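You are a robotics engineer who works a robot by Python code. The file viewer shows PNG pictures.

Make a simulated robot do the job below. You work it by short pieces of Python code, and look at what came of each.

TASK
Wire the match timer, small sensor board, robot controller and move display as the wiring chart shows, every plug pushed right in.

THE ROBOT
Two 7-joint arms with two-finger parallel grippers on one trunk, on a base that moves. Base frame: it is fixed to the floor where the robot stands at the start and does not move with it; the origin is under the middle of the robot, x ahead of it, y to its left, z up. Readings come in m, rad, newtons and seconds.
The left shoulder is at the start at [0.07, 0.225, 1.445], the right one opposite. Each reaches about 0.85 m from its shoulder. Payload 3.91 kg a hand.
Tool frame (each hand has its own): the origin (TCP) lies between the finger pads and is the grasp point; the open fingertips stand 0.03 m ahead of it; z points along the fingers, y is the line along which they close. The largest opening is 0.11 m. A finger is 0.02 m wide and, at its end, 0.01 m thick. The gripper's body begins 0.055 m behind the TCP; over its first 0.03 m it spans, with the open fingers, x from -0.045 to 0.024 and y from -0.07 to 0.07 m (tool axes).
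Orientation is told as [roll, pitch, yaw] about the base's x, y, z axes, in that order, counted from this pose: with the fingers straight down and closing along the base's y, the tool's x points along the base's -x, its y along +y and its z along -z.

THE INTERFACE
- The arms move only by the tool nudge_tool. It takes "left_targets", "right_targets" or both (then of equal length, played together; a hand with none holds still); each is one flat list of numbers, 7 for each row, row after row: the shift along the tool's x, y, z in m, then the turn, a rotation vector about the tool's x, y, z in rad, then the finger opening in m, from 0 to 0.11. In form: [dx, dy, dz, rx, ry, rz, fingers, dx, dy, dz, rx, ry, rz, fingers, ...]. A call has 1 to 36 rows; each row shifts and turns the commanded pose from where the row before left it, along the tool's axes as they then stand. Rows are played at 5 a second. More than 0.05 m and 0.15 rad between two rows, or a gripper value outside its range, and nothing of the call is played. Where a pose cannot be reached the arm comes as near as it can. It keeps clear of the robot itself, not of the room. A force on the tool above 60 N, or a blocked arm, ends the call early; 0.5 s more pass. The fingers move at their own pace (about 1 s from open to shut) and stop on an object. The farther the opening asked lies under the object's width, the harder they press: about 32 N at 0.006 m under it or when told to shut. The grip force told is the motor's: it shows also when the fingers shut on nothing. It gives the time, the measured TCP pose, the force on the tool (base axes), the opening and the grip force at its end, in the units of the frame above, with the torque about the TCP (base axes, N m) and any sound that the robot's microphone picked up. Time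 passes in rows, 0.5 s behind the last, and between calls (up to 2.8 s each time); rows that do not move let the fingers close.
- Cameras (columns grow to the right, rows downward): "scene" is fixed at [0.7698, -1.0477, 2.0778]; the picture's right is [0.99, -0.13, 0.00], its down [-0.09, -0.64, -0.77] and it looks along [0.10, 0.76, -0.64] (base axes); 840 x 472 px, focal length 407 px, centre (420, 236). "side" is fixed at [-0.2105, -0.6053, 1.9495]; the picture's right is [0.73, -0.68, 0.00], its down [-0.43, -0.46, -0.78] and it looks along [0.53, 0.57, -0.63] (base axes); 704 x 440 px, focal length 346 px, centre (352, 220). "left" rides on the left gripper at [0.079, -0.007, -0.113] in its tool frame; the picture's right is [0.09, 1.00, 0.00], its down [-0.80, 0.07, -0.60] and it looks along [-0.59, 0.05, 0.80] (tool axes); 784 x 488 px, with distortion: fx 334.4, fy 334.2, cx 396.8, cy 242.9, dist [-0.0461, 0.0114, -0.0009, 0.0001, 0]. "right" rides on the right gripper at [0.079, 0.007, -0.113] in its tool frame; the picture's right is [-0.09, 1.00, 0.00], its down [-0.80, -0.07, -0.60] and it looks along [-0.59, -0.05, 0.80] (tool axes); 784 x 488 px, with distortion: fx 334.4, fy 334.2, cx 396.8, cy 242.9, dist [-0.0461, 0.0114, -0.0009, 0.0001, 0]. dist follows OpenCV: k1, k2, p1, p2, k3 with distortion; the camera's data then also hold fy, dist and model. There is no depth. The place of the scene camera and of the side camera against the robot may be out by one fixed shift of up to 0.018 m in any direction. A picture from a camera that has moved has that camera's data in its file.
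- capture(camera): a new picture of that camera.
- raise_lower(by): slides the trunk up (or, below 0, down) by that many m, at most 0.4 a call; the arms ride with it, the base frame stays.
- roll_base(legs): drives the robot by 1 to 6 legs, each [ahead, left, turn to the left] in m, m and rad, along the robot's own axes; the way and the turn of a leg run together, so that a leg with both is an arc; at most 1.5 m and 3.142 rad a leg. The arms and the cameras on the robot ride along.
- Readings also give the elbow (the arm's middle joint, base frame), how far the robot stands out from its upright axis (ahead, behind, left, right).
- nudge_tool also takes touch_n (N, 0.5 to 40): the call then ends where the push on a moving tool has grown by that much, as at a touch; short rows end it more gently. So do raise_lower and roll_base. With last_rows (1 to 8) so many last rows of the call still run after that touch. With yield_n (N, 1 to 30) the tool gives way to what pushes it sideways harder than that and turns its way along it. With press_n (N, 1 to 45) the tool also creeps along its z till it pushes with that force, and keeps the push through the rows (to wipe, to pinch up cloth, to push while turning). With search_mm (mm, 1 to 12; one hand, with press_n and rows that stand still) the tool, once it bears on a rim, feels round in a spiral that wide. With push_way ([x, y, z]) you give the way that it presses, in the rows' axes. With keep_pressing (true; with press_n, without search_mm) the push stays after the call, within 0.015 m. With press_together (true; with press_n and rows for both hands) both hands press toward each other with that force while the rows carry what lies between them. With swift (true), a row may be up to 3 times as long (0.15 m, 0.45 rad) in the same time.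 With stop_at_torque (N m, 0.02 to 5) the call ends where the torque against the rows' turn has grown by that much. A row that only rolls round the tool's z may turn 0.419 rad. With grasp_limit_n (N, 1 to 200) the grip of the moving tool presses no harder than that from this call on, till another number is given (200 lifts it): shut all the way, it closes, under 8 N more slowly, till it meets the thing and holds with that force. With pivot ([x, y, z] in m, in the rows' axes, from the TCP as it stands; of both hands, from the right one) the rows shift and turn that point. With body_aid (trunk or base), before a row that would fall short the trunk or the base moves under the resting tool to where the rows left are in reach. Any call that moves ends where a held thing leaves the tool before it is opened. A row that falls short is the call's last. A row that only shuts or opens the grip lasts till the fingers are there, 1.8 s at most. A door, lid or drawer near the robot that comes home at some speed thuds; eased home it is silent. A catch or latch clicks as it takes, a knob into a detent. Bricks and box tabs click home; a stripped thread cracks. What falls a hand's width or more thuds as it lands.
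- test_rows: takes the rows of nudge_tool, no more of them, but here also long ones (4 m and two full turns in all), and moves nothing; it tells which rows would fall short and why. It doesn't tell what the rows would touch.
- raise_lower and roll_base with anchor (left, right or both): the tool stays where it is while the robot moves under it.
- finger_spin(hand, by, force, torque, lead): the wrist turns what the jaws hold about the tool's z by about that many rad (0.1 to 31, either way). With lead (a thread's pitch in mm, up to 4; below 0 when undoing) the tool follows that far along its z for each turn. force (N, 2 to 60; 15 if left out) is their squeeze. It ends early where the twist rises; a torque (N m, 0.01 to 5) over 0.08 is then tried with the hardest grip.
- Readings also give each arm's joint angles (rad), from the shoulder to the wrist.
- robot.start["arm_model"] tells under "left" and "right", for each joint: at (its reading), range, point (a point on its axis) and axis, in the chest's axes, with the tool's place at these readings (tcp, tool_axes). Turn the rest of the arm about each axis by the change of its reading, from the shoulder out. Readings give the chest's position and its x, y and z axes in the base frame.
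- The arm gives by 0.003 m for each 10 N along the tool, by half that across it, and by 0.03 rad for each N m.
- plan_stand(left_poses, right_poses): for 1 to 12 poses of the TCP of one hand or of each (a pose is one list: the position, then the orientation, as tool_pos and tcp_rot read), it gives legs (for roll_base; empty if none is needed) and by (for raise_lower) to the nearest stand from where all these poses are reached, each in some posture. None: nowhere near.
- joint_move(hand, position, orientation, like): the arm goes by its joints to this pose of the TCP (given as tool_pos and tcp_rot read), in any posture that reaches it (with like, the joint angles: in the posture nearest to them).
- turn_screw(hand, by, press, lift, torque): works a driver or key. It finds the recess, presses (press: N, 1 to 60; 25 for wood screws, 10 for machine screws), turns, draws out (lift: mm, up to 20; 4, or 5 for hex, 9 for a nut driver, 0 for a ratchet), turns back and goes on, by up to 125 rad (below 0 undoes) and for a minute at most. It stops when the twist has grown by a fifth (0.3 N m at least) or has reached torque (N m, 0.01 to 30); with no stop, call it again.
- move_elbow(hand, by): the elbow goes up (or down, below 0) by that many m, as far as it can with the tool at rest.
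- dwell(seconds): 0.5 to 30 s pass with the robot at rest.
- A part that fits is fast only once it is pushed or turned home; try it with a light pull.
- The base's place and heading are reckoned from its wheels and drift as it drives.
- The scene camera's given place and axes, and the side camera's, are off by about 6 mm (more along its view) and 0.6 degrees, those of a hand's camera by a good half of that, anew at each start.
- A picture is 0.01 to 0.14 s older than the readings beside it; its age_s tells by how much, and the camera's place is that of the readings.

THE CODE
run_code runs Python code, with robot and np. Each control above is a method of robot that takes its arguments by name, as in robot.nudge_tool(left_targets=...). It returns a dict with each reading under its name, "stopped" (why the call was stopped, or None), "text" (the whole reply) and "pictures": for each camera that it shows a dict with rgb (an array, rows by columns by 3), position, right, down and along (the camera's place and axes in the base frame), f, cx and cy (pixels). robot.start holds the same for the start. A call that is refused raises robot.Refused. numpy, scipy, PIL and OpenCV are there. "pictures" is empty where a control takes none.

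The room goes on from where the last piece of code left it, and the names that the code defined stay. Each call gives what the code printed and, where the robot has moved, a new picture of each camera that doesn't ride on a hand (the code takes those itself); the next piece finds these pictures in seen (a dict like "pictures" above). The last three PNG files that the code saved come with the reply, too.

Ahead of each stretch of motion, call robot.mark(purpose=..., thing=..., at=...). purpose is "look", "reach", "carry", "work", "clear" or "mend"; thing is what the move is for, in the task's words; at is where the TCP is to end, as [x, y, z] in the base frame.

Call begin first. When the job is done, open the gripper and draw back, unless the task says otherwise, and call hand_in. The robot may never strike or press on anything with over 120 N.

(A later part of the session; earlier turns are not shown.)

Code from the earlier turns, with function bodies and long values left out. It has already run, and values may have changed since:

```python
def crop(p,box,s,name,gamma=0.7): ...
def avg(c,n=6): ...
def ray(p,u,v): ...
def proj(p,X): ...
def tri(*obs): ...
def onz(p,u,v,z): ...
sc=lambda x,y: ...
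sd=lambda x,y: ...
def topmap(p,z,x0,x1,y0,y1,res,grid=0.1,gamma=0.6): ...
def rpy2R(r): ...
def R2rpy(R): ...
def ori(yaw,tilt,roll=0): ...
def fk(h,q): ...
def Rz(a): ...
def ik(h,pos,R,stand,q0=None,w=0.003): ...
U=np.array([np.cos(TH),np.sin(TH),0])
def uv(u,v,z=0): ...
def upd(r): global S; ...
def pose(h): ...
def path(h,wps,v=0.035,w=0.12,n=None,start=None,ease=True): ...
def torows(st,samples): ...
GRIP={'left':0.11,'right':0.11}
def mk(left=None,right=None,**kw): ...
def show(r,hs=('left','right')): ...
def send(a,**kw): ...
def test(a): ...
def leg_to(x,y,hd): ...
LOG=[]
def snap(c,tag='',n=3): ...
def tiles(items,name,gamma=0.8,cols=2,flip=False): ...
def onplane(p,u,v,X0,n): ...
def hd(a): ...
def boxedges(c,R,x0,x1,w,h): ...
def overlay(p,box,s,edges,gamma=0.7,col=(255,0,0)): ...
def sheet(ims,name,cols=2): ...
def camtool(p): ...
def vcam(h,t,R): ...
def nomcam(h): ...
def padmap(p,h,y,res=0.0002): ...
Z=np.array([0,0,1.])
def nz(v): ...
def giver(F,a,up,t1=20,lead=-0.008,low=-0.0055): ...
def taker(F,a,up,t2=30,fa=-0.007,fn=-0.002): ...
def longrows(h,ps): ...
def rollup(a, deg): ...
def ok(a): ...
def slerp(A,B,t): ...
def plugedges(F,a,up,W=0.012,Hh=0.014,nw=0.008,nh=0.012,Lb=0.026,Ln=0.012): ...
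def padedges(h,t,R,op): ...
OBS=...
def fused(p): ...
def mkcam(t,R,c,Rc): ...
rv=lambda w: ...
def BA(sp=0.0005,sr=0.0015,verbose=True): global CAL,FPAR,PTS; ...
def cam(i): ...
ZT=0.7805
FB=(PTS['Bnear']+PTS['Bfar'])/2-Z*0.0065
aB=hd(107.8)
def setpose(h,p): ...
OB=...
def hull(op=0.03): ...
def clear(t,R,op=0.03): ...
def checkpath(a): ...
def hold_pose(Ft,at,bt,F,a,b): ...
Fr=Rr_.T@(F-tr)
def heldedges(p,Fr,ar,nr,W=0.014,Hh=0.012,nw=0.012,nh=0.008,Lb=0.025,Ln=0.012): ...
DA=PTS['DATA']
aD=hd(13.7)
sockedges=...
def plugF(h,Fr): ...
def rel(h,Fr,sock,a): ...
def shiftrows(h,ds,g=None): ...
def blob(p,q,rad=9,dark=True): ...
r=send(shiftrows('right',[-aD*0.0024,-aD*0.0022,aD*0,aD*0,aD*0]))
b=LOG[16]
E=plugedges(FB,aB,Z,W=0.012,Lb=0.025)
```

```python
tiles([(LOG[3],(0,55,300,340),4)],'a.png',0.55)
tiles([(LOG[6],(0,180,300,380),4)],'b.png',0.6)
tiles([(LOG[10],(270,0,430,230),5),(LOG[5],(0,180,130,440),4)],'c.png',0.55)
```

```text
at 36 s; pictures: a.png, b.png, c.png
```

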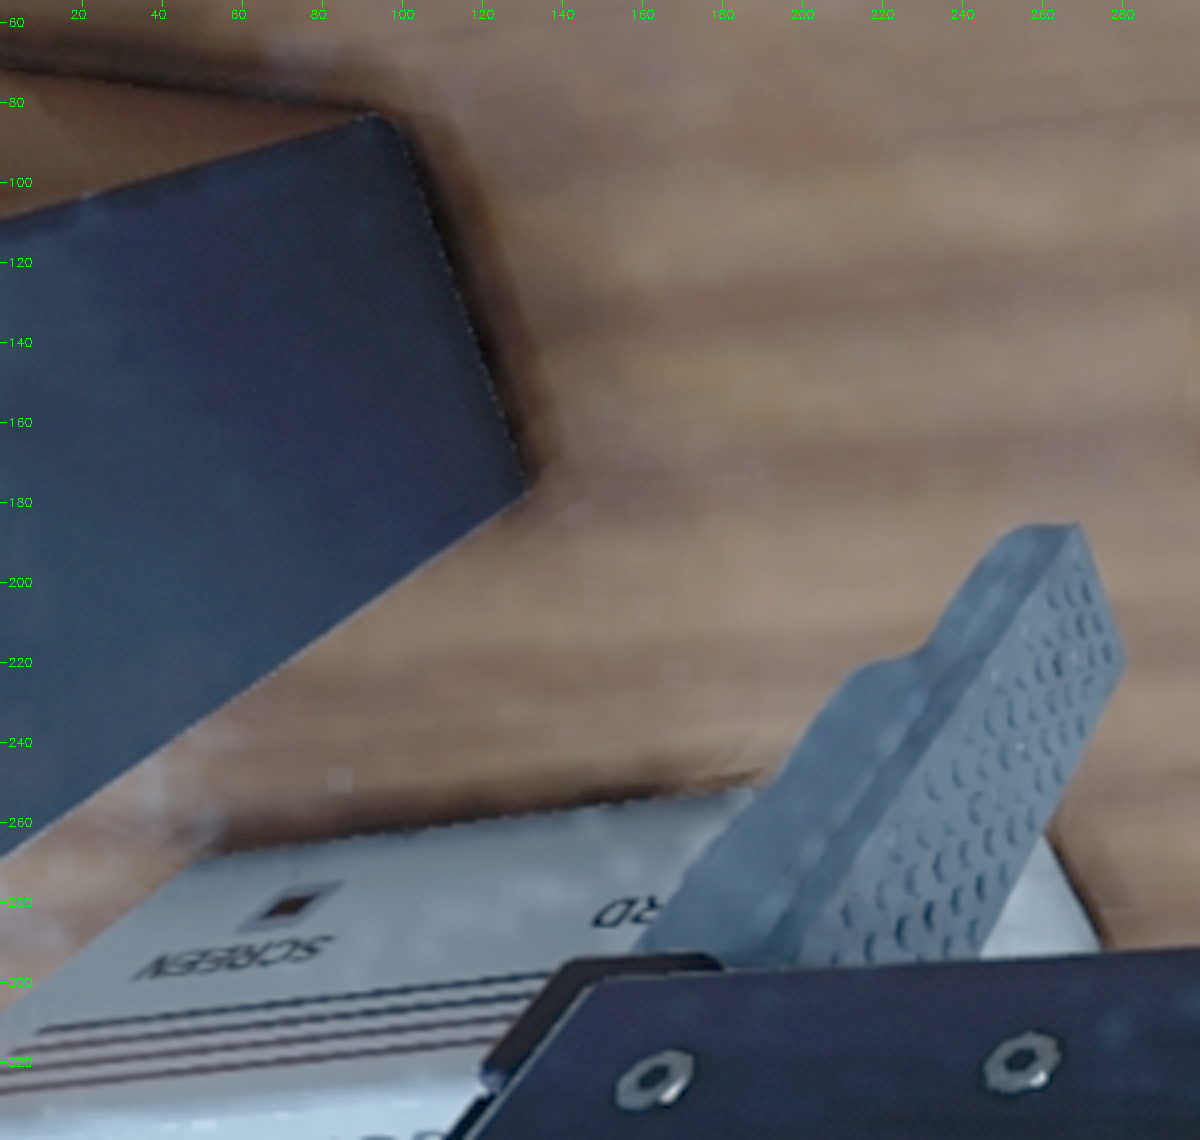

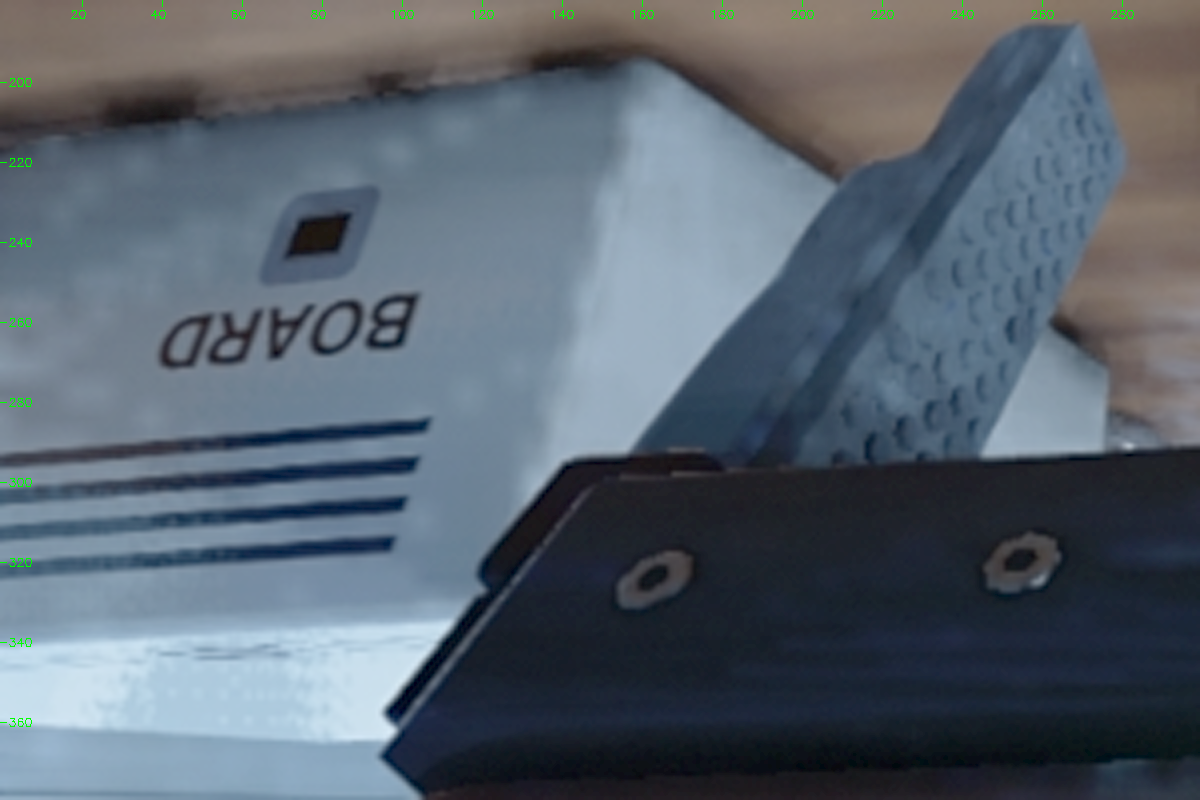

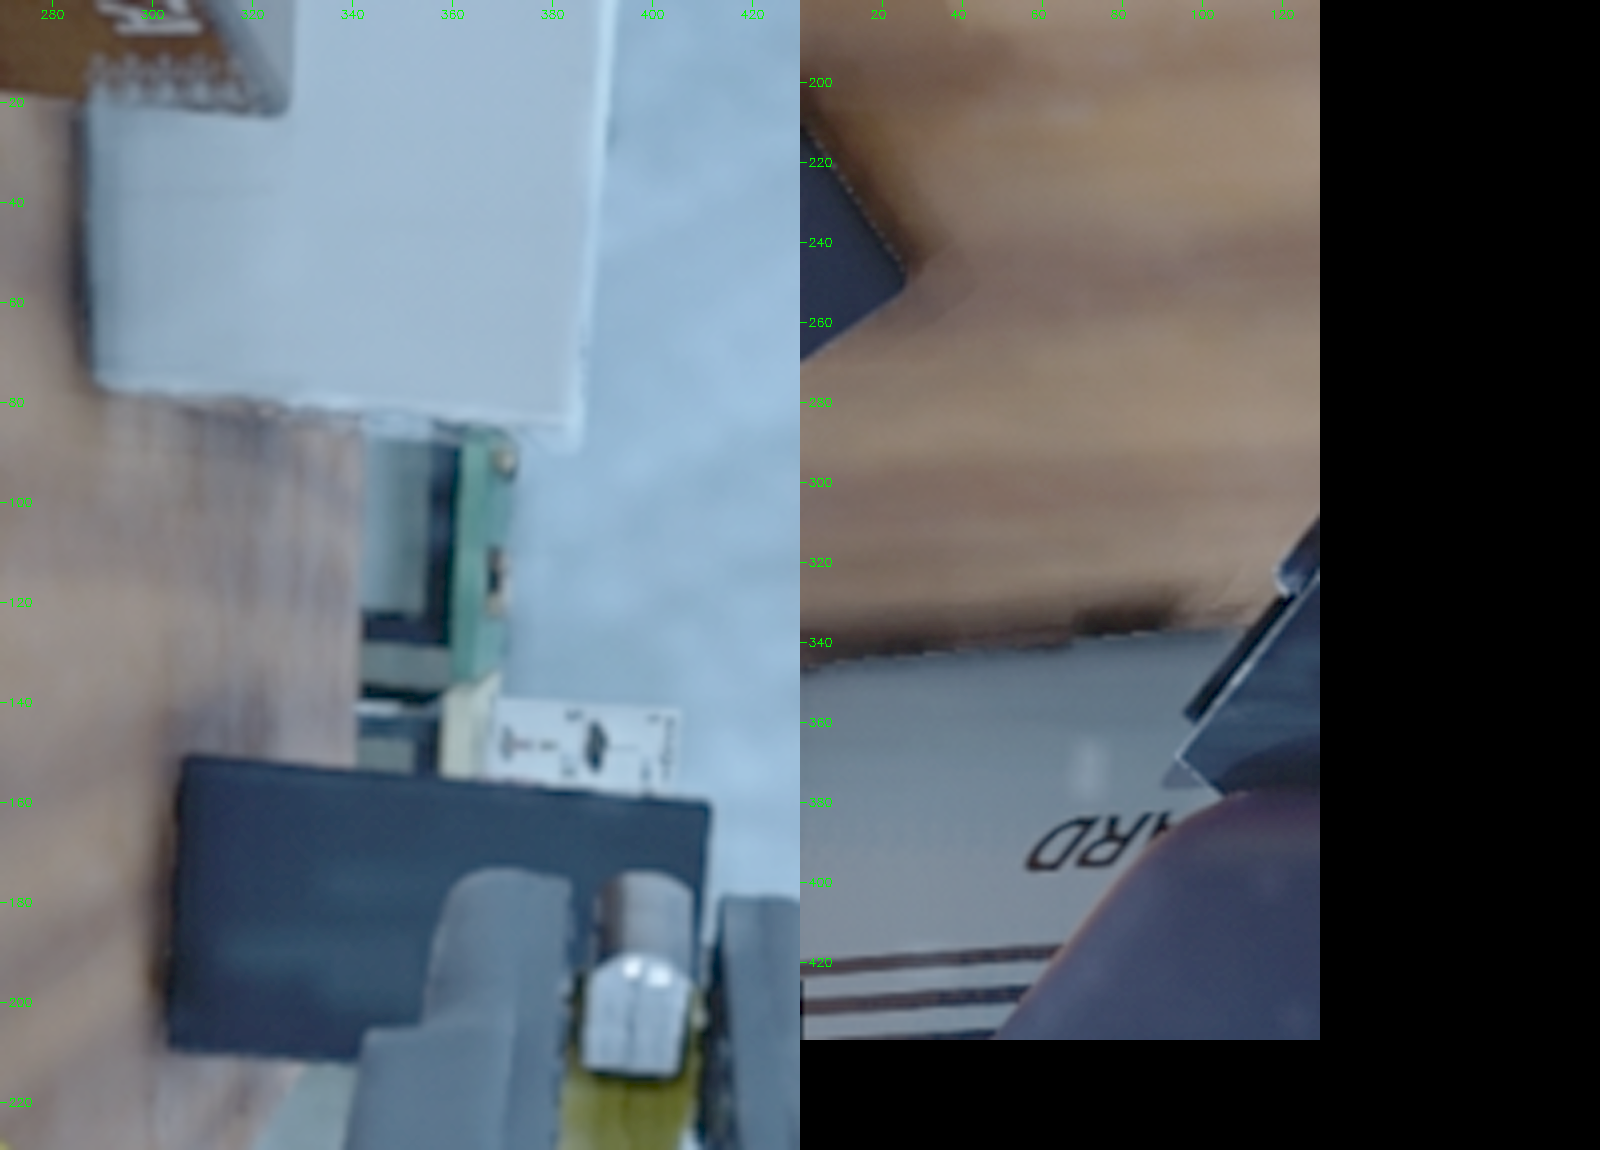

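```python
c3,c5,c6,c10=cam(3),cam(5),cam(6),cam(10)
print('disp BL',tri((c3,132,176),(c5,26.5,250.5),(c10,306,150.7)),onz(c3,132,176,ZT))
print('disp FL',tri((c3,95,82),(c10,303,209.5)),onz(c3,95,82,ZT),'front pt',onz(c3,0,72,ZT))
dBL=onz(c3,132,176,ZT);print('disp top',onplane(c10,411.5,159.8,dBL,hd(90)))
print('ctrl FL',tri((c6,160,193.5),(c10,288.5,77)),onz(c6,160,193.5,ZT),onz(c6,0,214.5,ZT),onz(c3,48,269.5,ZT),onz(c3,185,251.5,ZT),'BL',onz(c6,276,272,ZT))
print('D letter',tri((c6,45.5,265.5),(c5,65,390),(c3,152.5,283)))
BO=onz(c6,79.1,238.4,0.8158);SCR=onz(c3,72.3,281,0.8158);print(BO,SCR,np.degrees(np.arctan2(*(BO-SCR)[[1,0]]))-90)
print('ctrl top',onplane(c10,386,83,onz(c6,160,193.5,ZT),hd(105)))
```

```text
disp BL (array([ 0.8459, -0.3413,  0.7828]), [np.float64(0.0009542761748235619), np.float64(0.00027554352581872857), np.float64(0.0011687517357200162)]) [ 0.8462 -0.3429  0.7805]
disp FL (array([ 0.7593, -0.3464,  0.7822]), [np.float64(0.0010778692853474089), np.float64(0.0010778692853476042)]) [ 0.7587 -0.3473  0.7805] front pt [ 0.7612 -0.4256  0.7805]
disp top [ 0.8472 -0.3429  0.9396]
ctrl FL (array([ 0.9125, -0.2333,  0.7835]), [np.float64(0.00014244327510724167), np.float64(0.00014244327510726414)]) [ 0.9174 -0.2362  0.7805] [ 0.9636 -0.3899  0.7805] [ 0.9937 -0.4925  0.7805] [ 0.9384 -0.3109  0.7805] BL [ 1.1112 -0.1778  0.7805]
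D letter (array([ 0.9382, -0.3166,  0.8351]), [np.float64(0.0010076439461809718), np.float64(0.001415667770374726), np.float64(0.0005389980094740891)])
[ 0.931  -0.2943  0.8158] [ 0.9704 -0.4267  0.8158] 16.57163793236218
ctrl top [ 0.9171 -0.2362  0.8943]
at 36 s; pictures: none, as the robot has not moved
```

```python
aC=hd(16.7)
OB['ctrl']=((BO+SCR)/2*[1,1,0],16.7,0.2,0.136,0.115)
dc=np.array([0.8025,-0.3447,0])+0.11*hd(-87.3);print('display centre',dc)
def setdisp(c,yaw): OB['disp']=(np.array([c[0],c[1],0])-0.0435*hd(yaw),yaw,0.087,0.11,0.159)
setdisp(dc,2.7)
def takerB(F,a,up,t2=15,fa=-0.008,fn=-0.004):
    t=np.radians(t2);z=np.sin(t)*a-np.cos(t)*up;x=np.cos(t)*a+np.sin(t)*up;R=np.stack([x,np.cross(z,x),z],1)
    fc=0.03*z+0.01*x
    return F+a*(fa-fc@a)+up*(fn-fc@up),R
def clear2(t,R,op=0.014):
    # denser check of the tool's envelope against the two boxes
    g=np.array([(x,y,z) for x in np.linspace(-.045,.024,8) for y in np.linspace(-.07,.07,15) for z in np.linspace(-.055,-.13,9)]);W=g@R.T+t;out={}
    for n in('ctrl','disp'):
        c,yaw,dep,hw,ht=OB[n]
        q=np.stack([(W-c)@hd(yaw)-dep/2,(W-c)@hd(yaw+90),W[:,2]-ZT-ht/2],1);d=np.abs(q)-[dep/2,hw,ht/2]
        out[n]=round(float((np.linalg.norm(np.maximum(d,0),axis=1)+np.minimum(d.max(1),0)).min()),4)
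    return out
for name,c,yw in[('now',dc,2.7),('turned',dc-0.028*hd(20),13)]:
    setdisp(c,yw)
    for t2 in(8,12,15):
        print(name,t2,[clear2(*takerB(s-aC*g,aC,Z,t2)) for s in(BO,SCR) for g in(0.018,0)])
setdisp(dc,2.7)
view=(np.array([0.85,-0.22,0.885]),ori(-12,25))
gd=(dc+hd(92.7)*0.03+Z*0.925,ori(-87.3,0))
tr,Rr_=pose('right')
for hdg in(25,35,45):
    H=np.array([0.78,-0.03,0.905]);aH=hd(hdg)
    pt,Rt=takerB(H,aH,Z)
    seq=[(tr-0.04*Rr_[:,2],Rr_),view,(gd[0]+Z*0.06,gd[1]),gd,(gd[0]-0.035*hd(20),ori(-77,0)),(gd[0]-0.035*hd(20)+Z*0.06,ori(-77,0)),(pt-0.045*Rt[:,2],Rt),(pt,Rt),takerB(BO-aC*0.03+Z*0.05+hd(106.7)*0.1,aC,Z),takerB(BO-aC*0.018,aC,Z),takerB(BO,aC,Z)]
    print(hdg,robot.test_rows(right_targets=longrows('right',seq))['text'])
```

```text
display centre [ 0.8077 -0.4546  0.    ]
now 8 [{'ctrl': 0.0239, 'disp': -0.0014}, {'ctrl': 0.0063, 'disp': 0.0141}, {'ctrl': 0.0242, 'disp': 0.0075}, {'ctrl': 0.0066, 'disp': 0.0241}]
now 12 [{'ctrl': 0.0299, 'disp': -0.0096}, {'ctrl': 0.0121, 'disp': 0.0046}, {'ctrl': 0.0302, 'disp': -0.001}, {'ctrl': 0.0124, 'disp': 0.0149}]
now 15 [{'ctrl': 0.0344, 'disp': -0.013}, {'ctrl': 0.0164, 'disp': -0.0003}, {'ctrl': 0.0347, 'disp': -0.0065}, {'ctrl': 0.0168, 'disp': 0.0072}]
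turned 8 [{'ctrl': 0.0239, 'disp': 0.0418}, {'ctrl': 0.0063, 'disp': 0.0597}, {'ctrl': 0.0242, 'disp': 0.0449}, {'ctrl': 0.0066, 'disp': 0.0628}]
turned 12 [{'ctrl': 0.0299, 'disp': 0.0317}, {'ctrl': 0.0121, 'disp': 0.0492}, {'ctrl': 0.0302, 'disp': 0.0347}, {'ctrl': 0.0124, 'disp': 0.0523}]
turned 15 [{'ctrl': 0.0344, 'disp': 0.0239}, {'ctrl': 0.0164, 'disp': 0.0411}, {'ctrl': 0.0347, 'disp': 0.0269}, {'ctrl': 0.0168, 'disp': 0.0441}]
25 right hand would fall short: row 6, 7 (row 6: joint 6 at its end (1 is at the shoulder); short by 0.01 m and 0.0 rad; another posture of the arm reaches the last pose; with body_aid the robot looks for a place from which the rows are in reach)
35 right hand would fall short: row 6, 7 (row 6: joint 6 at its end (1 is at the shoulder); short by 0.01 m and 0.0 rad; another posture of the arm reaches the last pose; with body_aid the robot looks for a place from which the rows are in reach)
45 right hand would fall short: row 6, 7 (row 6: joint 6 at its end (1 is at the shoulder); short by 0.01 m and 0.0 rad; another posture of the arm reaches the last pose; with body_aid the robot looks for a place from which the rows are in reach)
at 36 s; pictures: scene, side
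```

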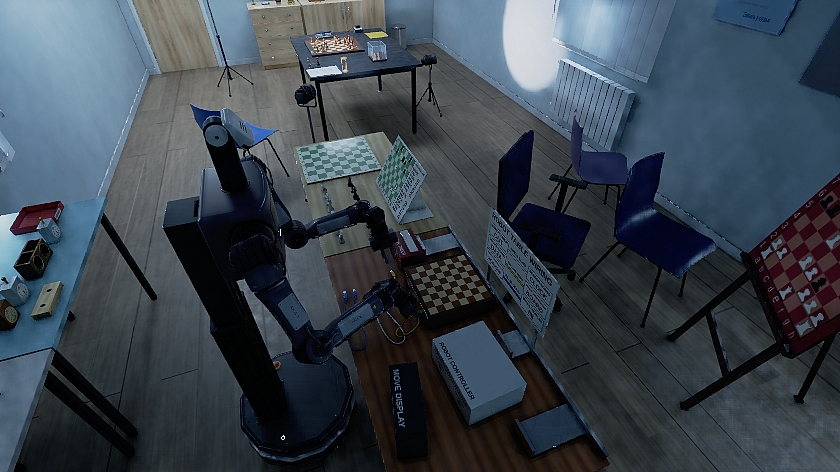

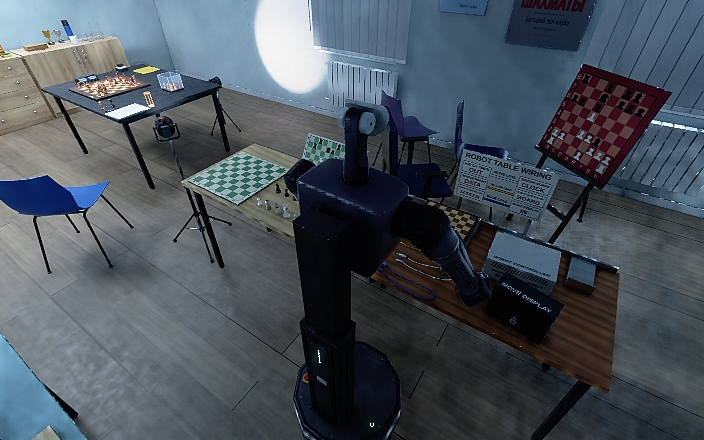

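```python
FB=(PTS['Bnear']+PTS['Bfar'])/2;FB[2]=0.7878
aB=hd(108.5)
setpose('left',LOG[16]);setpose('right',LOG[19])
OB['timer']=(np.array([0.8192,0.2915,0]),13.3,0.11,0.092,0.084)
pgB,RgB=giver(FB,aB,rollup(aB,8),t1=9,lead=-0.007,low=-0.004)
print(clear(pgB,RgB,0.023))
robot.mark(purpose='clear',thing='yellow lead',at=list(map(float,view[0])))
tr,Rr_=pose('right')
wr=[(tr-0.035*Rr_[:,2]+Z*0.005,Rr_,0.03),(view[0],view[1],0.11)]
wl=[(pgB+Z*0.03,RgB,0.023),(pgB+Z*0.022,RgB,0.023)]
GRIP['right']=0.03
a=mk(left=wl,right=wr,v=0.03)
a['right_targets']=[0,0,0,0,0,0,0.03]+a['right_targets'];a['left_targets']=[0,0,0,0,0,0,0.026]+a['left_targets']
checkpath(a)
if ok(a).startswith('every'):
    r=send(a)
    c=snap('right','viewctrl');b=snap('left','preB')
    crop(c,(0,0,784,488),1.5,'b.png',0.7)
    sheet([overlay(cam(b),(330,110,460,240),7,plugedges(FB,aB,Z,W=0.012,Lb=0.025))],'c.png')
```

```text
{'table': np.float64(0.0003467060543922429), 'timer': np.float64(0.01004875518669375), 'board': np.float64(0.039056636135388824), 'ctrl': np.float64(0.4163426536405641), 'disp': np.float64(0.4956407980845293)}
left {'table': (0.022, 10), 'timer': (0.014, 6), 'board': (0.038, 5), 'ctrl': (0.416, 8), 'disp': (0.496, 10)}
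right {'table': (0.024, 1), 'timer': (0.196, 1), 'board': (0.007, 1), 'ctrl': (0.046, 8), 'disp': (0.049, 10)}
10 rows: every row is in reach
t 39.1 stopped: None
left [0.793  0.2064 0.8381] [  8.19  -8.77 -72.77] F [-0.6, 0.3, -0.1] T [0.04, -0.03, 0.0] op 0.0227 0.0 q [0.288, 0.059, -0.162, 1.325, -0.972, -1.307, -0.361] el [0.4255, 0.2591, 1.0413]
right [ 0.8499 -0.22    0.8857] [  0.11 -24.75 -11.92] F [0.5, 0.6, -0.7] T [-0.02, 0.01, 0.02] op 0.1101 0.1 q [-0.04, 0.538, -0.049, 1.791, -0.878, -1.189, 1.513] el [0.4685, -0.3687, 1.0672]
  > left joints allow a turn about the tool's z of: [4.363, -2.269]
  > right joints allow a turn about the tool's z of: [3.491, -5.411]
pic 20 right viewctrl
pic 21 left preB
at 39 s; pictures: scene, side, b.png, c.png
```

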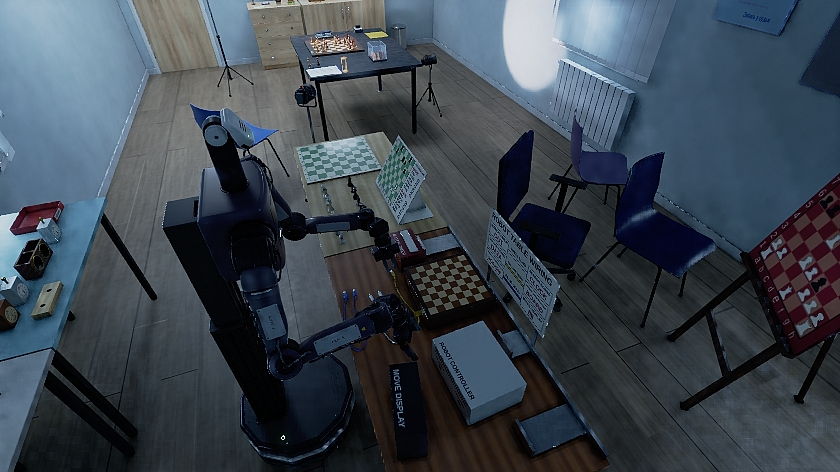

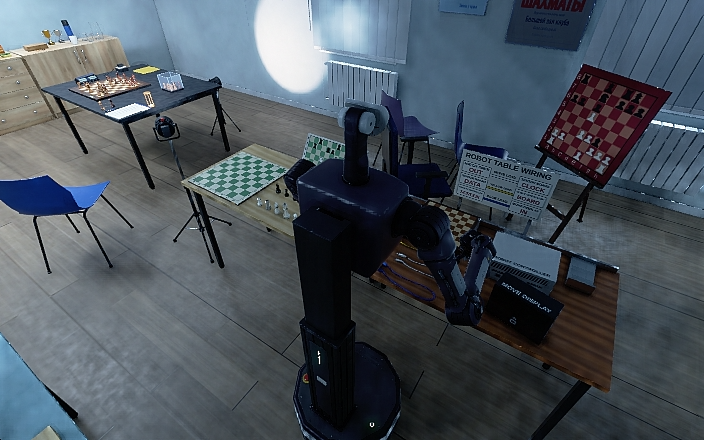

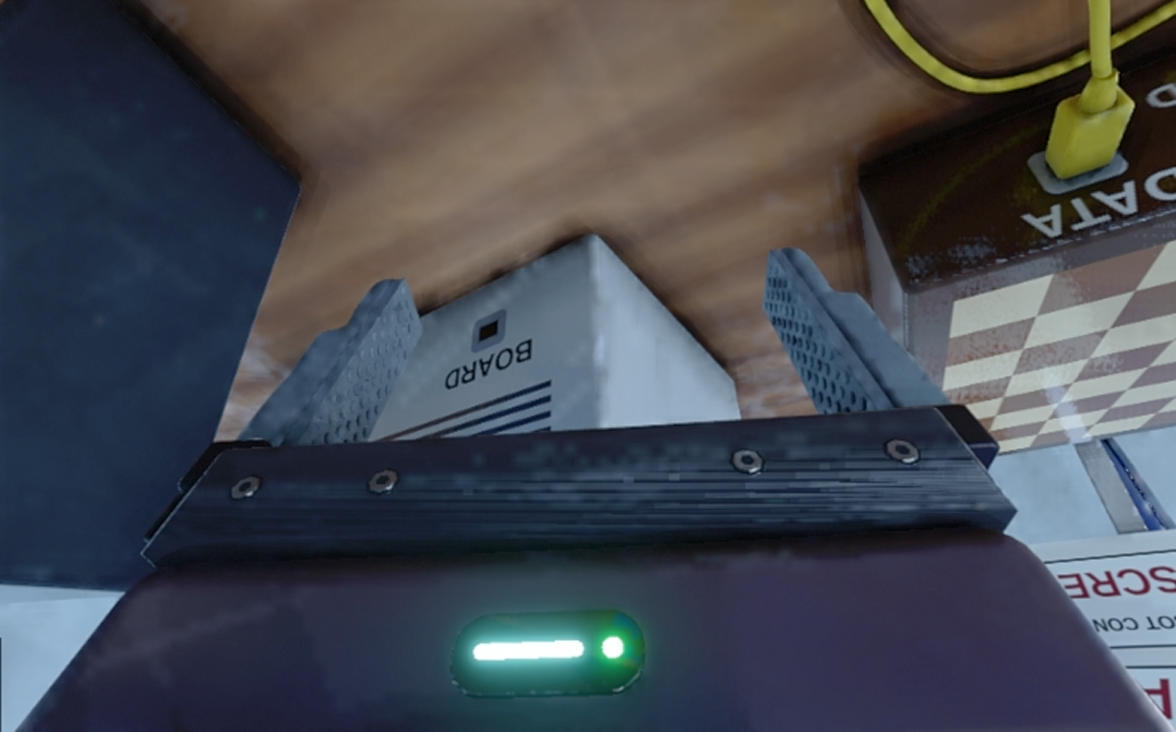

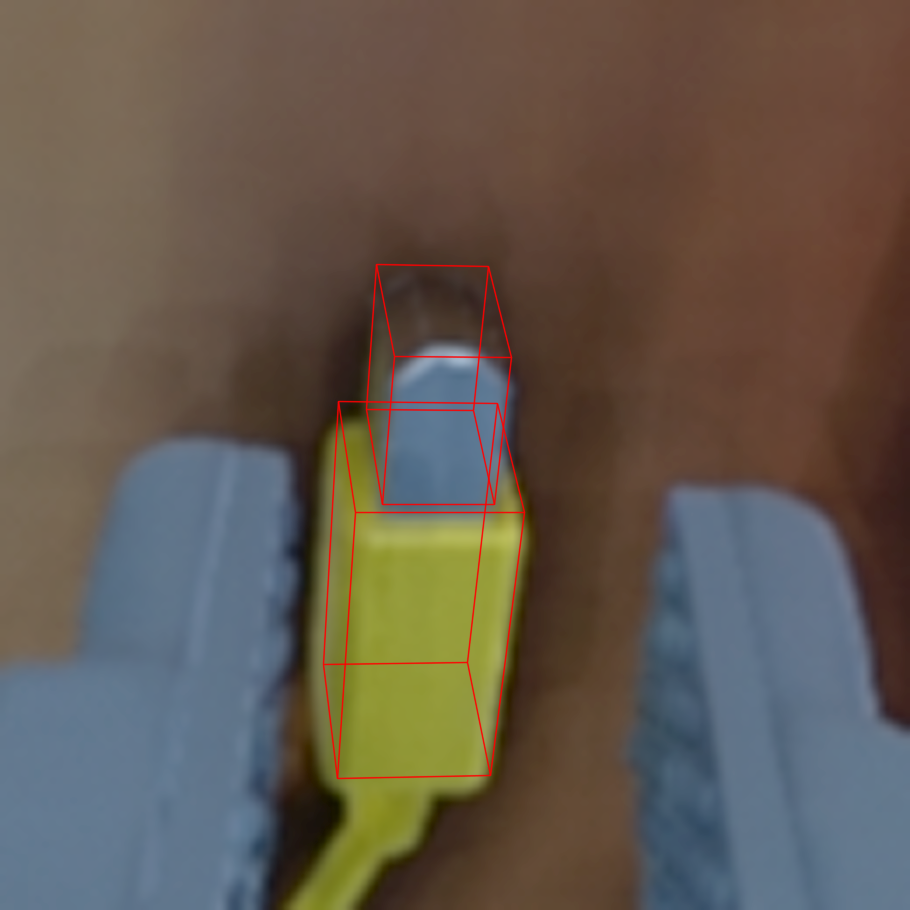

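```python
tiles([(LOG[20],(285,190,375,275),7),(LOG[6],(30,215,120,300),7),(LOG[5],(45,365,110,430),9),(LOG[3],(135,265,185,310),12)],'a.png',0.7)
print(proj(cam(20),[BO,SCR]))
```

```text
[[324.8724 219.542 ]
 [218.538  265.6367]]
at 39 s; pictures: a.png
```

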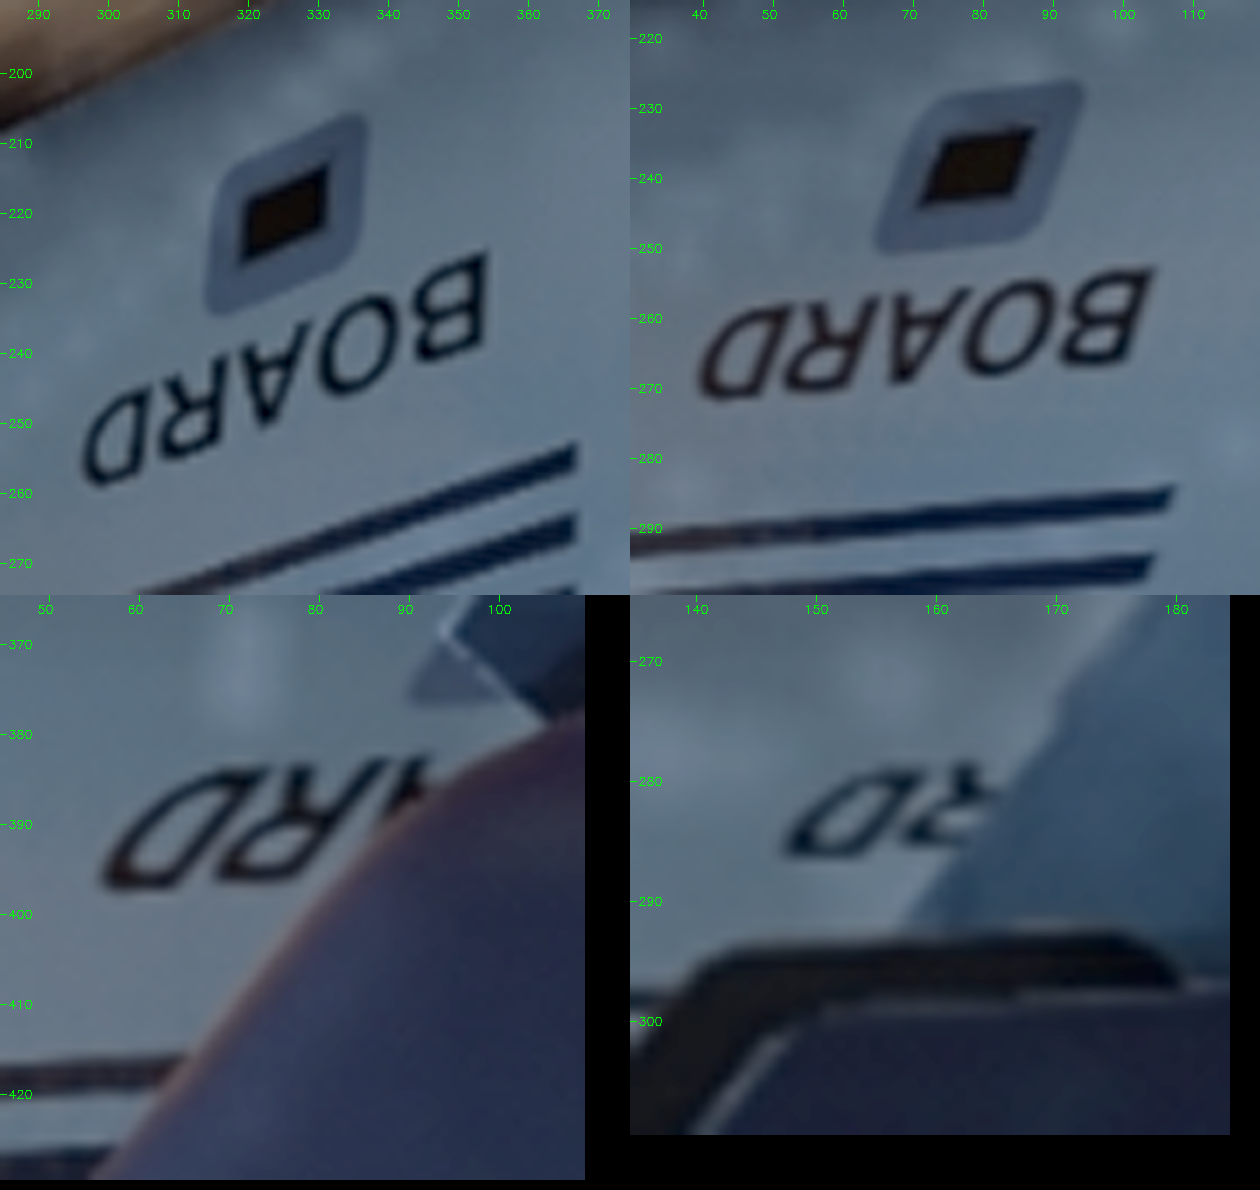

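```python
OBS['BOARD']={20:(325.3,220.3),6:(79.2,238.6)}
OBS['Dc']={20:(301.4,252.3),6:(45.9,265.2),5:(65,390.4),3:(152.8,282.8)}
OBS['Rc']={20:(311.3,250.2),6:(56.3,267.3),5:(75,393.3),3:(161,283.8)}
OBS['Oc']={20:(335.8,238.8),6:(84,261.5)}
OBS['bar1']={20:(367,254.7),6:(107,285.6)}
OBS['dispBL']={20:(201,121),3:(132,176),5:(26.5,250.5)}
BA(sp=0.0006,sr=0.002,verbose=False)
for n in('BOARD','Dc','Rc','Oc','bar1','dispBL','DATA'): print(n,PTS[n],PTS[n]@aC)
setpose('left',LOG[21]);setpose('right',LOG[20])
gd=(dc+Z*0.935,ori(-87.3,0))
tr,Rr_=pose('right')
wr=[(np.array([0.83,-0.27,0.985]),ori(-40,15),0.11),(gd[0]+Z*0.055+hd(92.7)*0.03,ori(-87.3,0),0.11)]
a=mk(right=wr);checkpath(a)
```

```text
BOARD [ 0.9331 -0.2955  0.8148] 0.808863112257682
Dc [ 0.9399 -0.3176  0.8349] 0.8090022798641785
Rc [ 0.9362 -0.3067  0.8377] 0.8086133940256115
Oc [ 0.93  -0.284  0.835] 0.8091597519455226
bar1 [ 0.9214 -0.2568  0.8565] 0.8087564688389041
dispBL [ 0.8441 -0.3389  0.7858] 0.7111166535380244
DATA [ 0.8999 -0.0509  0.8152] 0.8473442316251684
right {'table': (0.085, 1), 'timer': (0.353, 1), 'board': (0.063, 1), 'ctrl': (0.053, 3), 'disp': (0.016, 8)}
14 rows: right hand would fall short: row 13 (row 13: joint 6 at its end (1 is at the shoulder); short by 0.008 m and 0.035 rad; another posture of the arm rea
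at 39 s; pictures: scene, side
```

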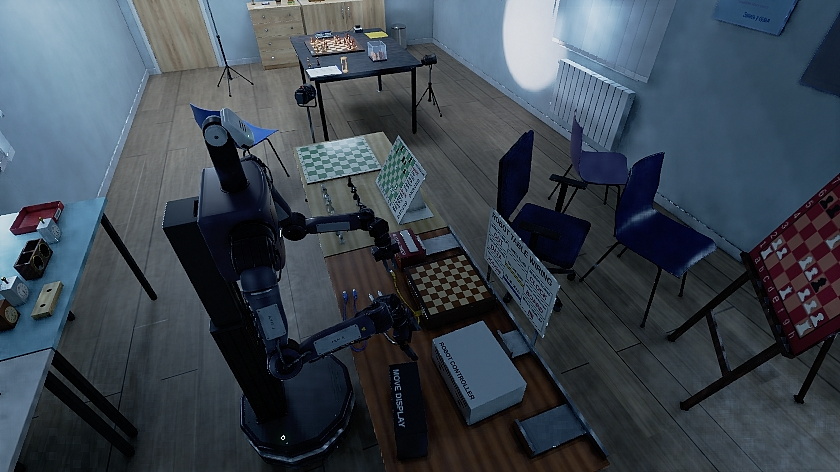

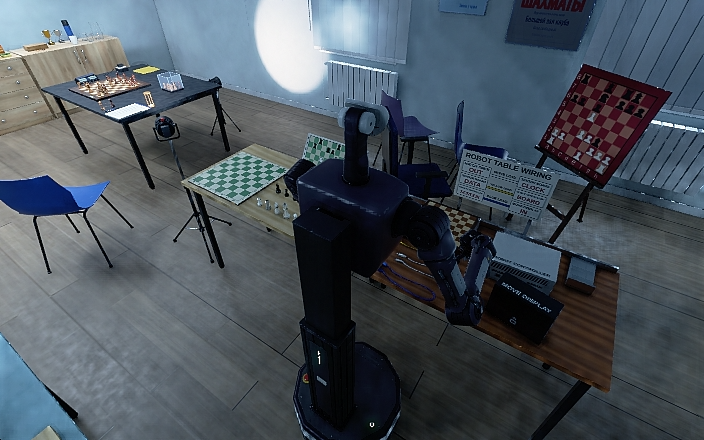

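```python
def dgrip(c,yaw,off=0.055,z=0.932,tilt=25): return np.array([c[0],c[1],z])+hd(yaw+90)*off,ori(yaw-90,tilt)
dc=np.array([0.8072,-0.4530,0]);setdisp(dc,2.7)
pre=dgrip(dc,2.7,0.155,0.945);g1=dgrip(dc,2.7);dc2=dc-0.02*hd(20);g2=dgrip(dc2,14)
wr=[(np.array([0.825,-0.235,0.93]),ori(-50,25),0.11),(pre[0],pre[1],0.11)]
wl=[(pgB,RgB,0.023)]
a=mk(right=wr,left=wl);checkpath(a)
print(robot.test_rows(right_targets=longrows('right',[(wr[0][0],wr[0][1]),pre,g1,g2,dgrip(dc2,14,0.155,0.95)]))['text'])
robot.mark(purpose='reach',thing='yellow lead and move display',at=list(map(float,pre[0])))
if ok(a).startswith('every'):
    r=send(a)
    r=send({'left_targets':[0,0,0,0,0,0,0.0]})
    c=snap('right','predisp');b=snap('left','gripB')
    dd=OB['disp'];E=boxedges(dd[0]+Z*(ZT+0.0795),np.stack([hd(2.7),hd(92.7),Z],1),0,0.087,0.22,0.159)
    sheet([overlay(cam(c),(0,0,784,488),1.5,E+sockedges(PTS['BOARD'],aC)+sockedges(SCR,aC))],'b.png')
    sheet([overlay(cam(b),(330,130,470,270),6,plugedges(FB,aB,Z,W=0.012,Lb=0.025))],'c.png')
```

```text
left {'table': (0.0, 13), 'timer': (0.01, 13), 'board': (0.039, 4), 'ctrl': (0.416, 5), 'disp': (0.493, 1)}
right {'table': (0.078, 1), 'timer': (0.349, 1), 'board': (0.058, 1), 'ctrl': (0.031, 8), 'disp': (0.026, 13)}
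13 rows: every row is in reach
every row is in reach
t 42.2 stopped: None
left [0.7942 0.2071 0.8136] [  8.02  -9.17 -72.77] F [0.3, 0.0, 0.0] T [0.04, 0.03, -0.02] op 0.0227 0.0 q [0.298, 0.098, -0.227, 1.262, -0.895, -1.22, -0.389] el [0.4254, 0.2698, 1.0414]
right [ 0.8003 -0.2985  0.9446] [  0.06 -24.87 -87.38] F [0.4, 0.7, 0.6] T [0.03, 0.01, 0.02] op 0.1101 0.0 q [-0.023, 0.262, 0.178, 1.885, -0.492, -1.946, 2.035] el [0.455, -0.2944, 1.0352]
  > left joints allow a turn about the tool's z of: [4.363, -2.094]
  > right joints allow a turn about the tool's z of: [1.745, -1.396]
t 42.9 stopped: None
left [0.7943 0.2069 0.8137] [  7.96  -9.05 -72.77] F [-0.6, 0.5, 0.4] T [-0.02, 0.0, -0.01] op 0.0119 32.6 q [0.3, 0.098, -0.227, 1.258, -0.895, -1.222, -0.389] el [0.4251, 0.2677, 1.0435]
  > left joints allow a turn about the tool's z of: [4.363, -2.094]
pic 22 right predisp
pic 23 left gripB
at 43 s; pictures: scene, side, b.png, c.png
```

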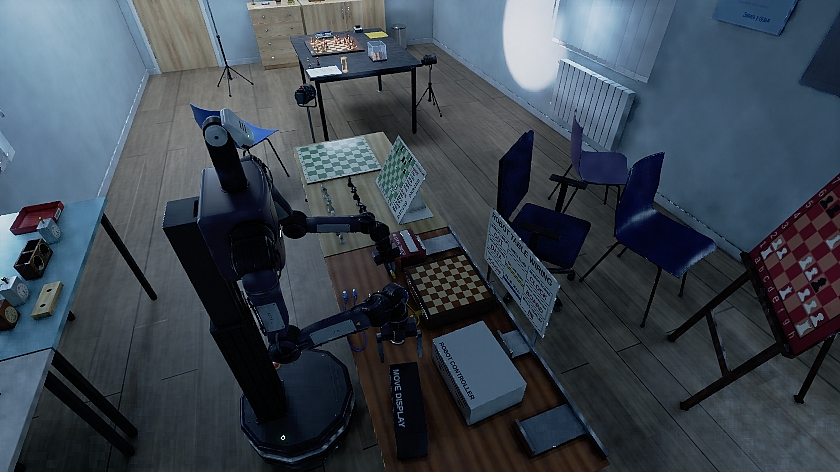

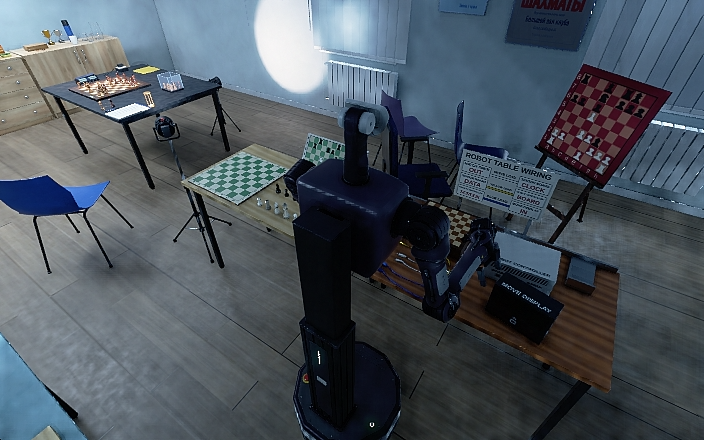

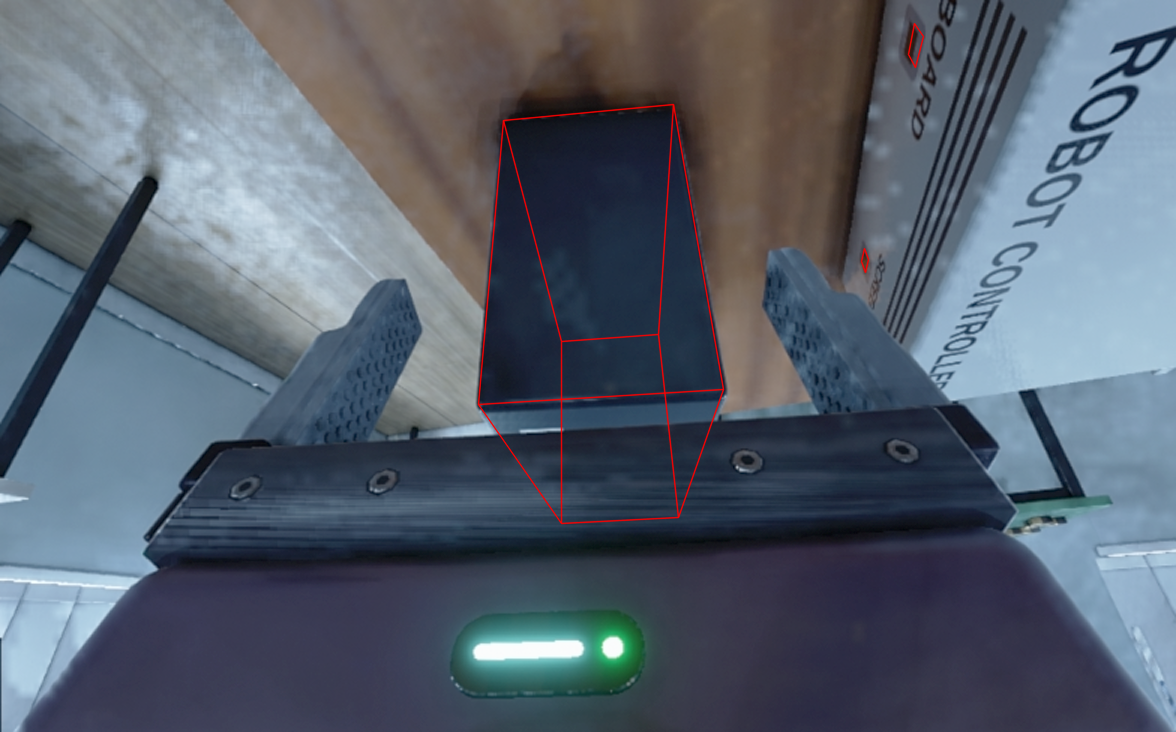

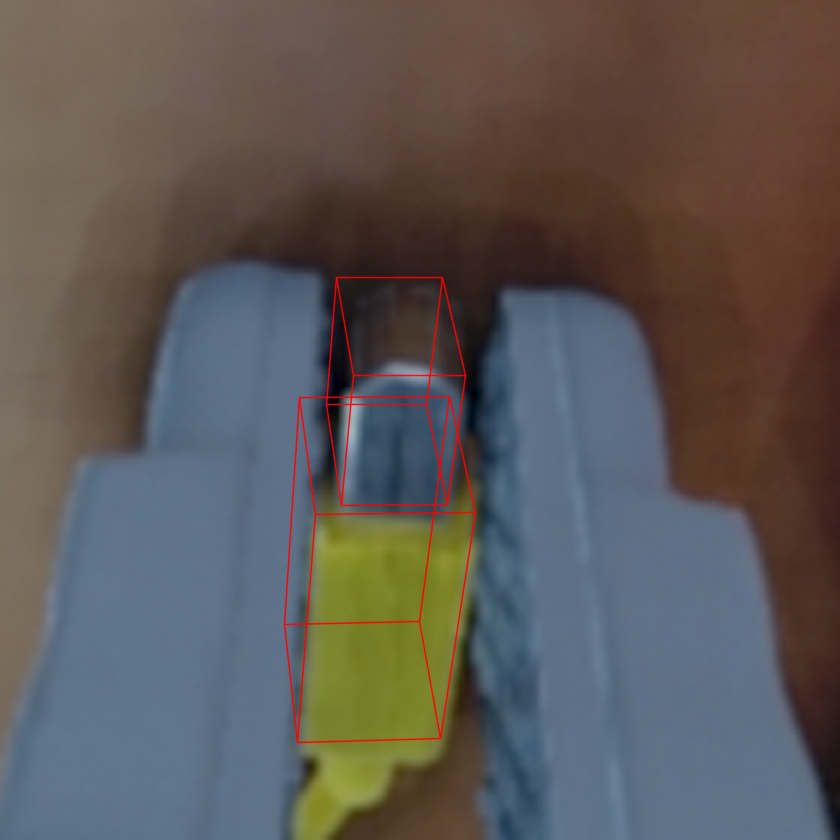

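```python
c22=cam(22)
for q in[(225/1.5,0),(478/1.5,305/1.5)]:
    X=onz(c22,*q,ZT);print('edge',X,X@U)
setpose('right',LOG[22]);setpose('left',LOG[23])
tl,Rl=pose('left')
FtB=Rl.T@(FB-aB*0.001-tl);FtB[1]=0;atB=Rl.T@aB;atB[1]=0;atB=nz(atB);btB=np.cross(atB,[0,1,0]);btB*=np.sign(btB@(Rl.T@Z));print(FtB,atB,btB)
robot.mark(purpose='reach',thing='move display',at=list(map(float,g1[0])))
r=send(mk(right=[(g1[0],g1[1],0.11)],v=0.025))
r=send({'right_targets':[0,0,0,0,0,0,0.078]})
tiles([(LOG[22],(580,0,660,110),7),(LOG[22],(550,150,610,220),11)],'a.png',0.6)
```

```text
edge [ 0.6545 -0.2829  0.7805] 0.5777113711761886
edge [ 0.7091 -0.5065  0.7805] 0.5826201982099157
[-0.0046  0.      0.0276] [ 0.9872  0.     -0.1594] [-0.1594  0.     -0.9872]
t 44.8 stopped: None
right [ 0.8045 -0.399   0.9313] [  0.11 -24.98 -87.38] F [-0.8, 0.3, 0.0] T [0.02, 0.0, -0.02] op 0.1101 0.1 q [-0.058, 0.316, 0.412, 1.787, -0.534, -1.789, 1.869] el [0.4521, -0.3136, 1.0398]
  > right joints allow a turn about the tool's z of: [2.269, -1.396]
t 45.7 stopped: None
right [ 0.8041 -0.3994  0.9311] [  0.52 -25.04 -87.61] F [-1.4, -0.2, -0.2] T [0.0, 0.03, -0.13] op 0.0907 31.9 q [-0.063, 0.318, 0.41, 1.791, -0.532, -1.784, 1.876] el [0.449, -0.3148, 1.0391]
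  > right joints allow a turn about the tool's z of: [2.269, -1.396]
at 46 s; pictures: scene, side, a.png
```

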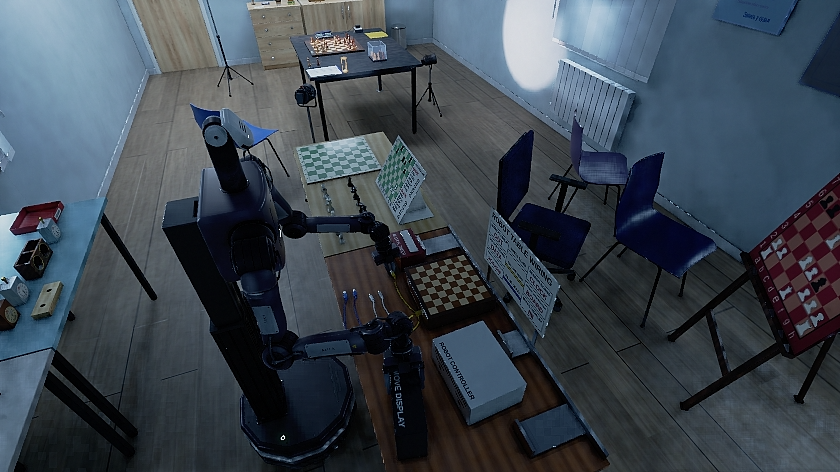

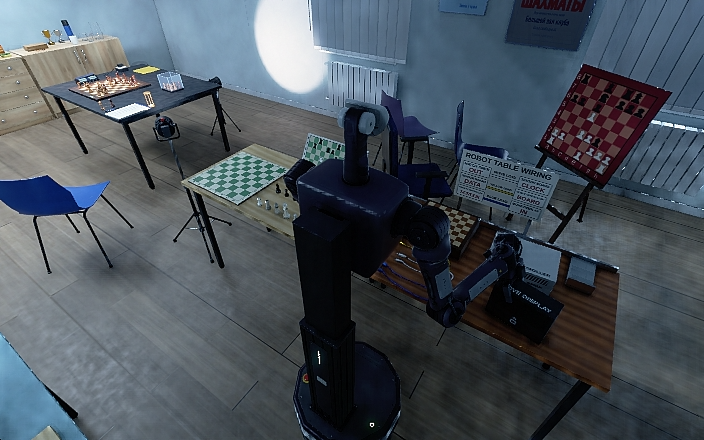

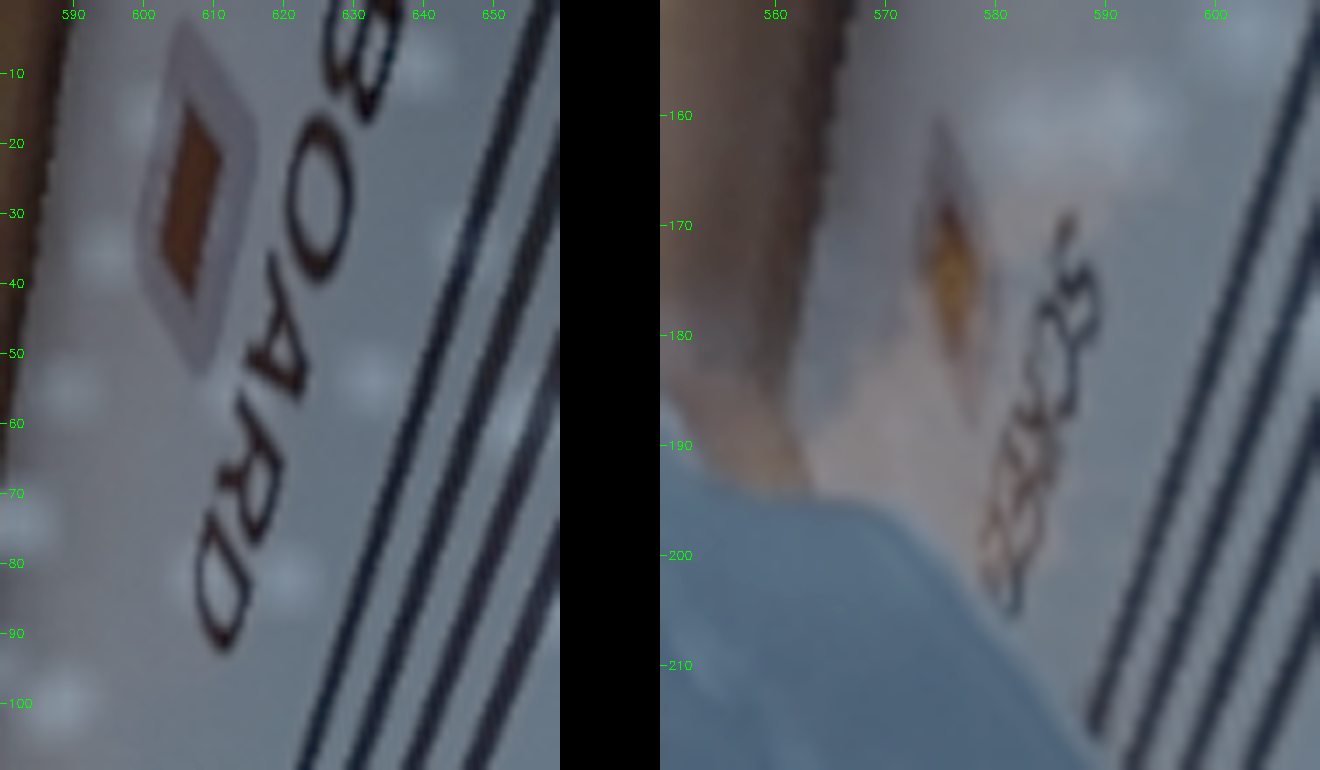

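```python
c=snap('right','gripdisp');setpose('right',c)
robot.mark(purpose='carry',thing='move display',at=list(map(float,g2[0])))
mid=((g1[0]+g2[0])/2+Z*0.002,slerp(g1[1],g2[1],0.5))
a=mk(right=[(mid[0],mid[1],0.078),(g2[0]-Z*0.0007,g2[1],0.078)],v=0.006,w=0.04);print(ok(a))
r=send(a)
r=send({'right_targets':[0,0,0,0,0,0,0.11]})
c2=snap('right','dispmoved')
def dispedges(c,yaw): return boxedges(np.array([c[0],c[1],ZT+0.08]),np.stack([hd(yaw),hd(yaw+90),Z],1),-0.045,0.045,0.22,0.16)
sheet([overlay(cam(c),(0,0,784,488),1.5,dispedges(dc,2.7)+sockedges(SCR,aC))],'a.png')
sheet([overlay(cam(c2),(0,0,784,488),1.5,dispedges(dc2,14)+sockedges(SCR,aC))],'b.png')
```

```text
pic 24 right gripdisp
every row is in reach
t 47.6 stopped: None
right [ 0.7755 -0.4049  0.931 ] [ -0.06 -25.04 -76.2 ] F [-1.2, 5.0, 0.1] T [-0.04, 0.19, -0.23] op 0.0902 32.0 q [-0.175, 0.251, 0.52, 1.916, -0.675, -1.703, 1.759] el [0.4115, -0.3074, 1.0368]
  > right joints allow a turn about the tool's z of: [2.443, -1.222]
t 49.5 stopped: None
right [ 0.7758 -0.4053  0.9307] [ -0.11 -24.98 -76.15] F [0.4, 0.4, -0.3] T [0.03, 0.03, -0.02] op 0.1102 0.2 q [-0.173, 0.25, 0.522, 1.915, -0.677, -1.705, 1.754] el [0.4124, -0.3054, 1.0361]
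  > right joints allow a turn about the tool's z of: [2.443, -1.222]
pic 25 right dispmoved
at 49 s; pictures: scene, side, a.png, b.png
```

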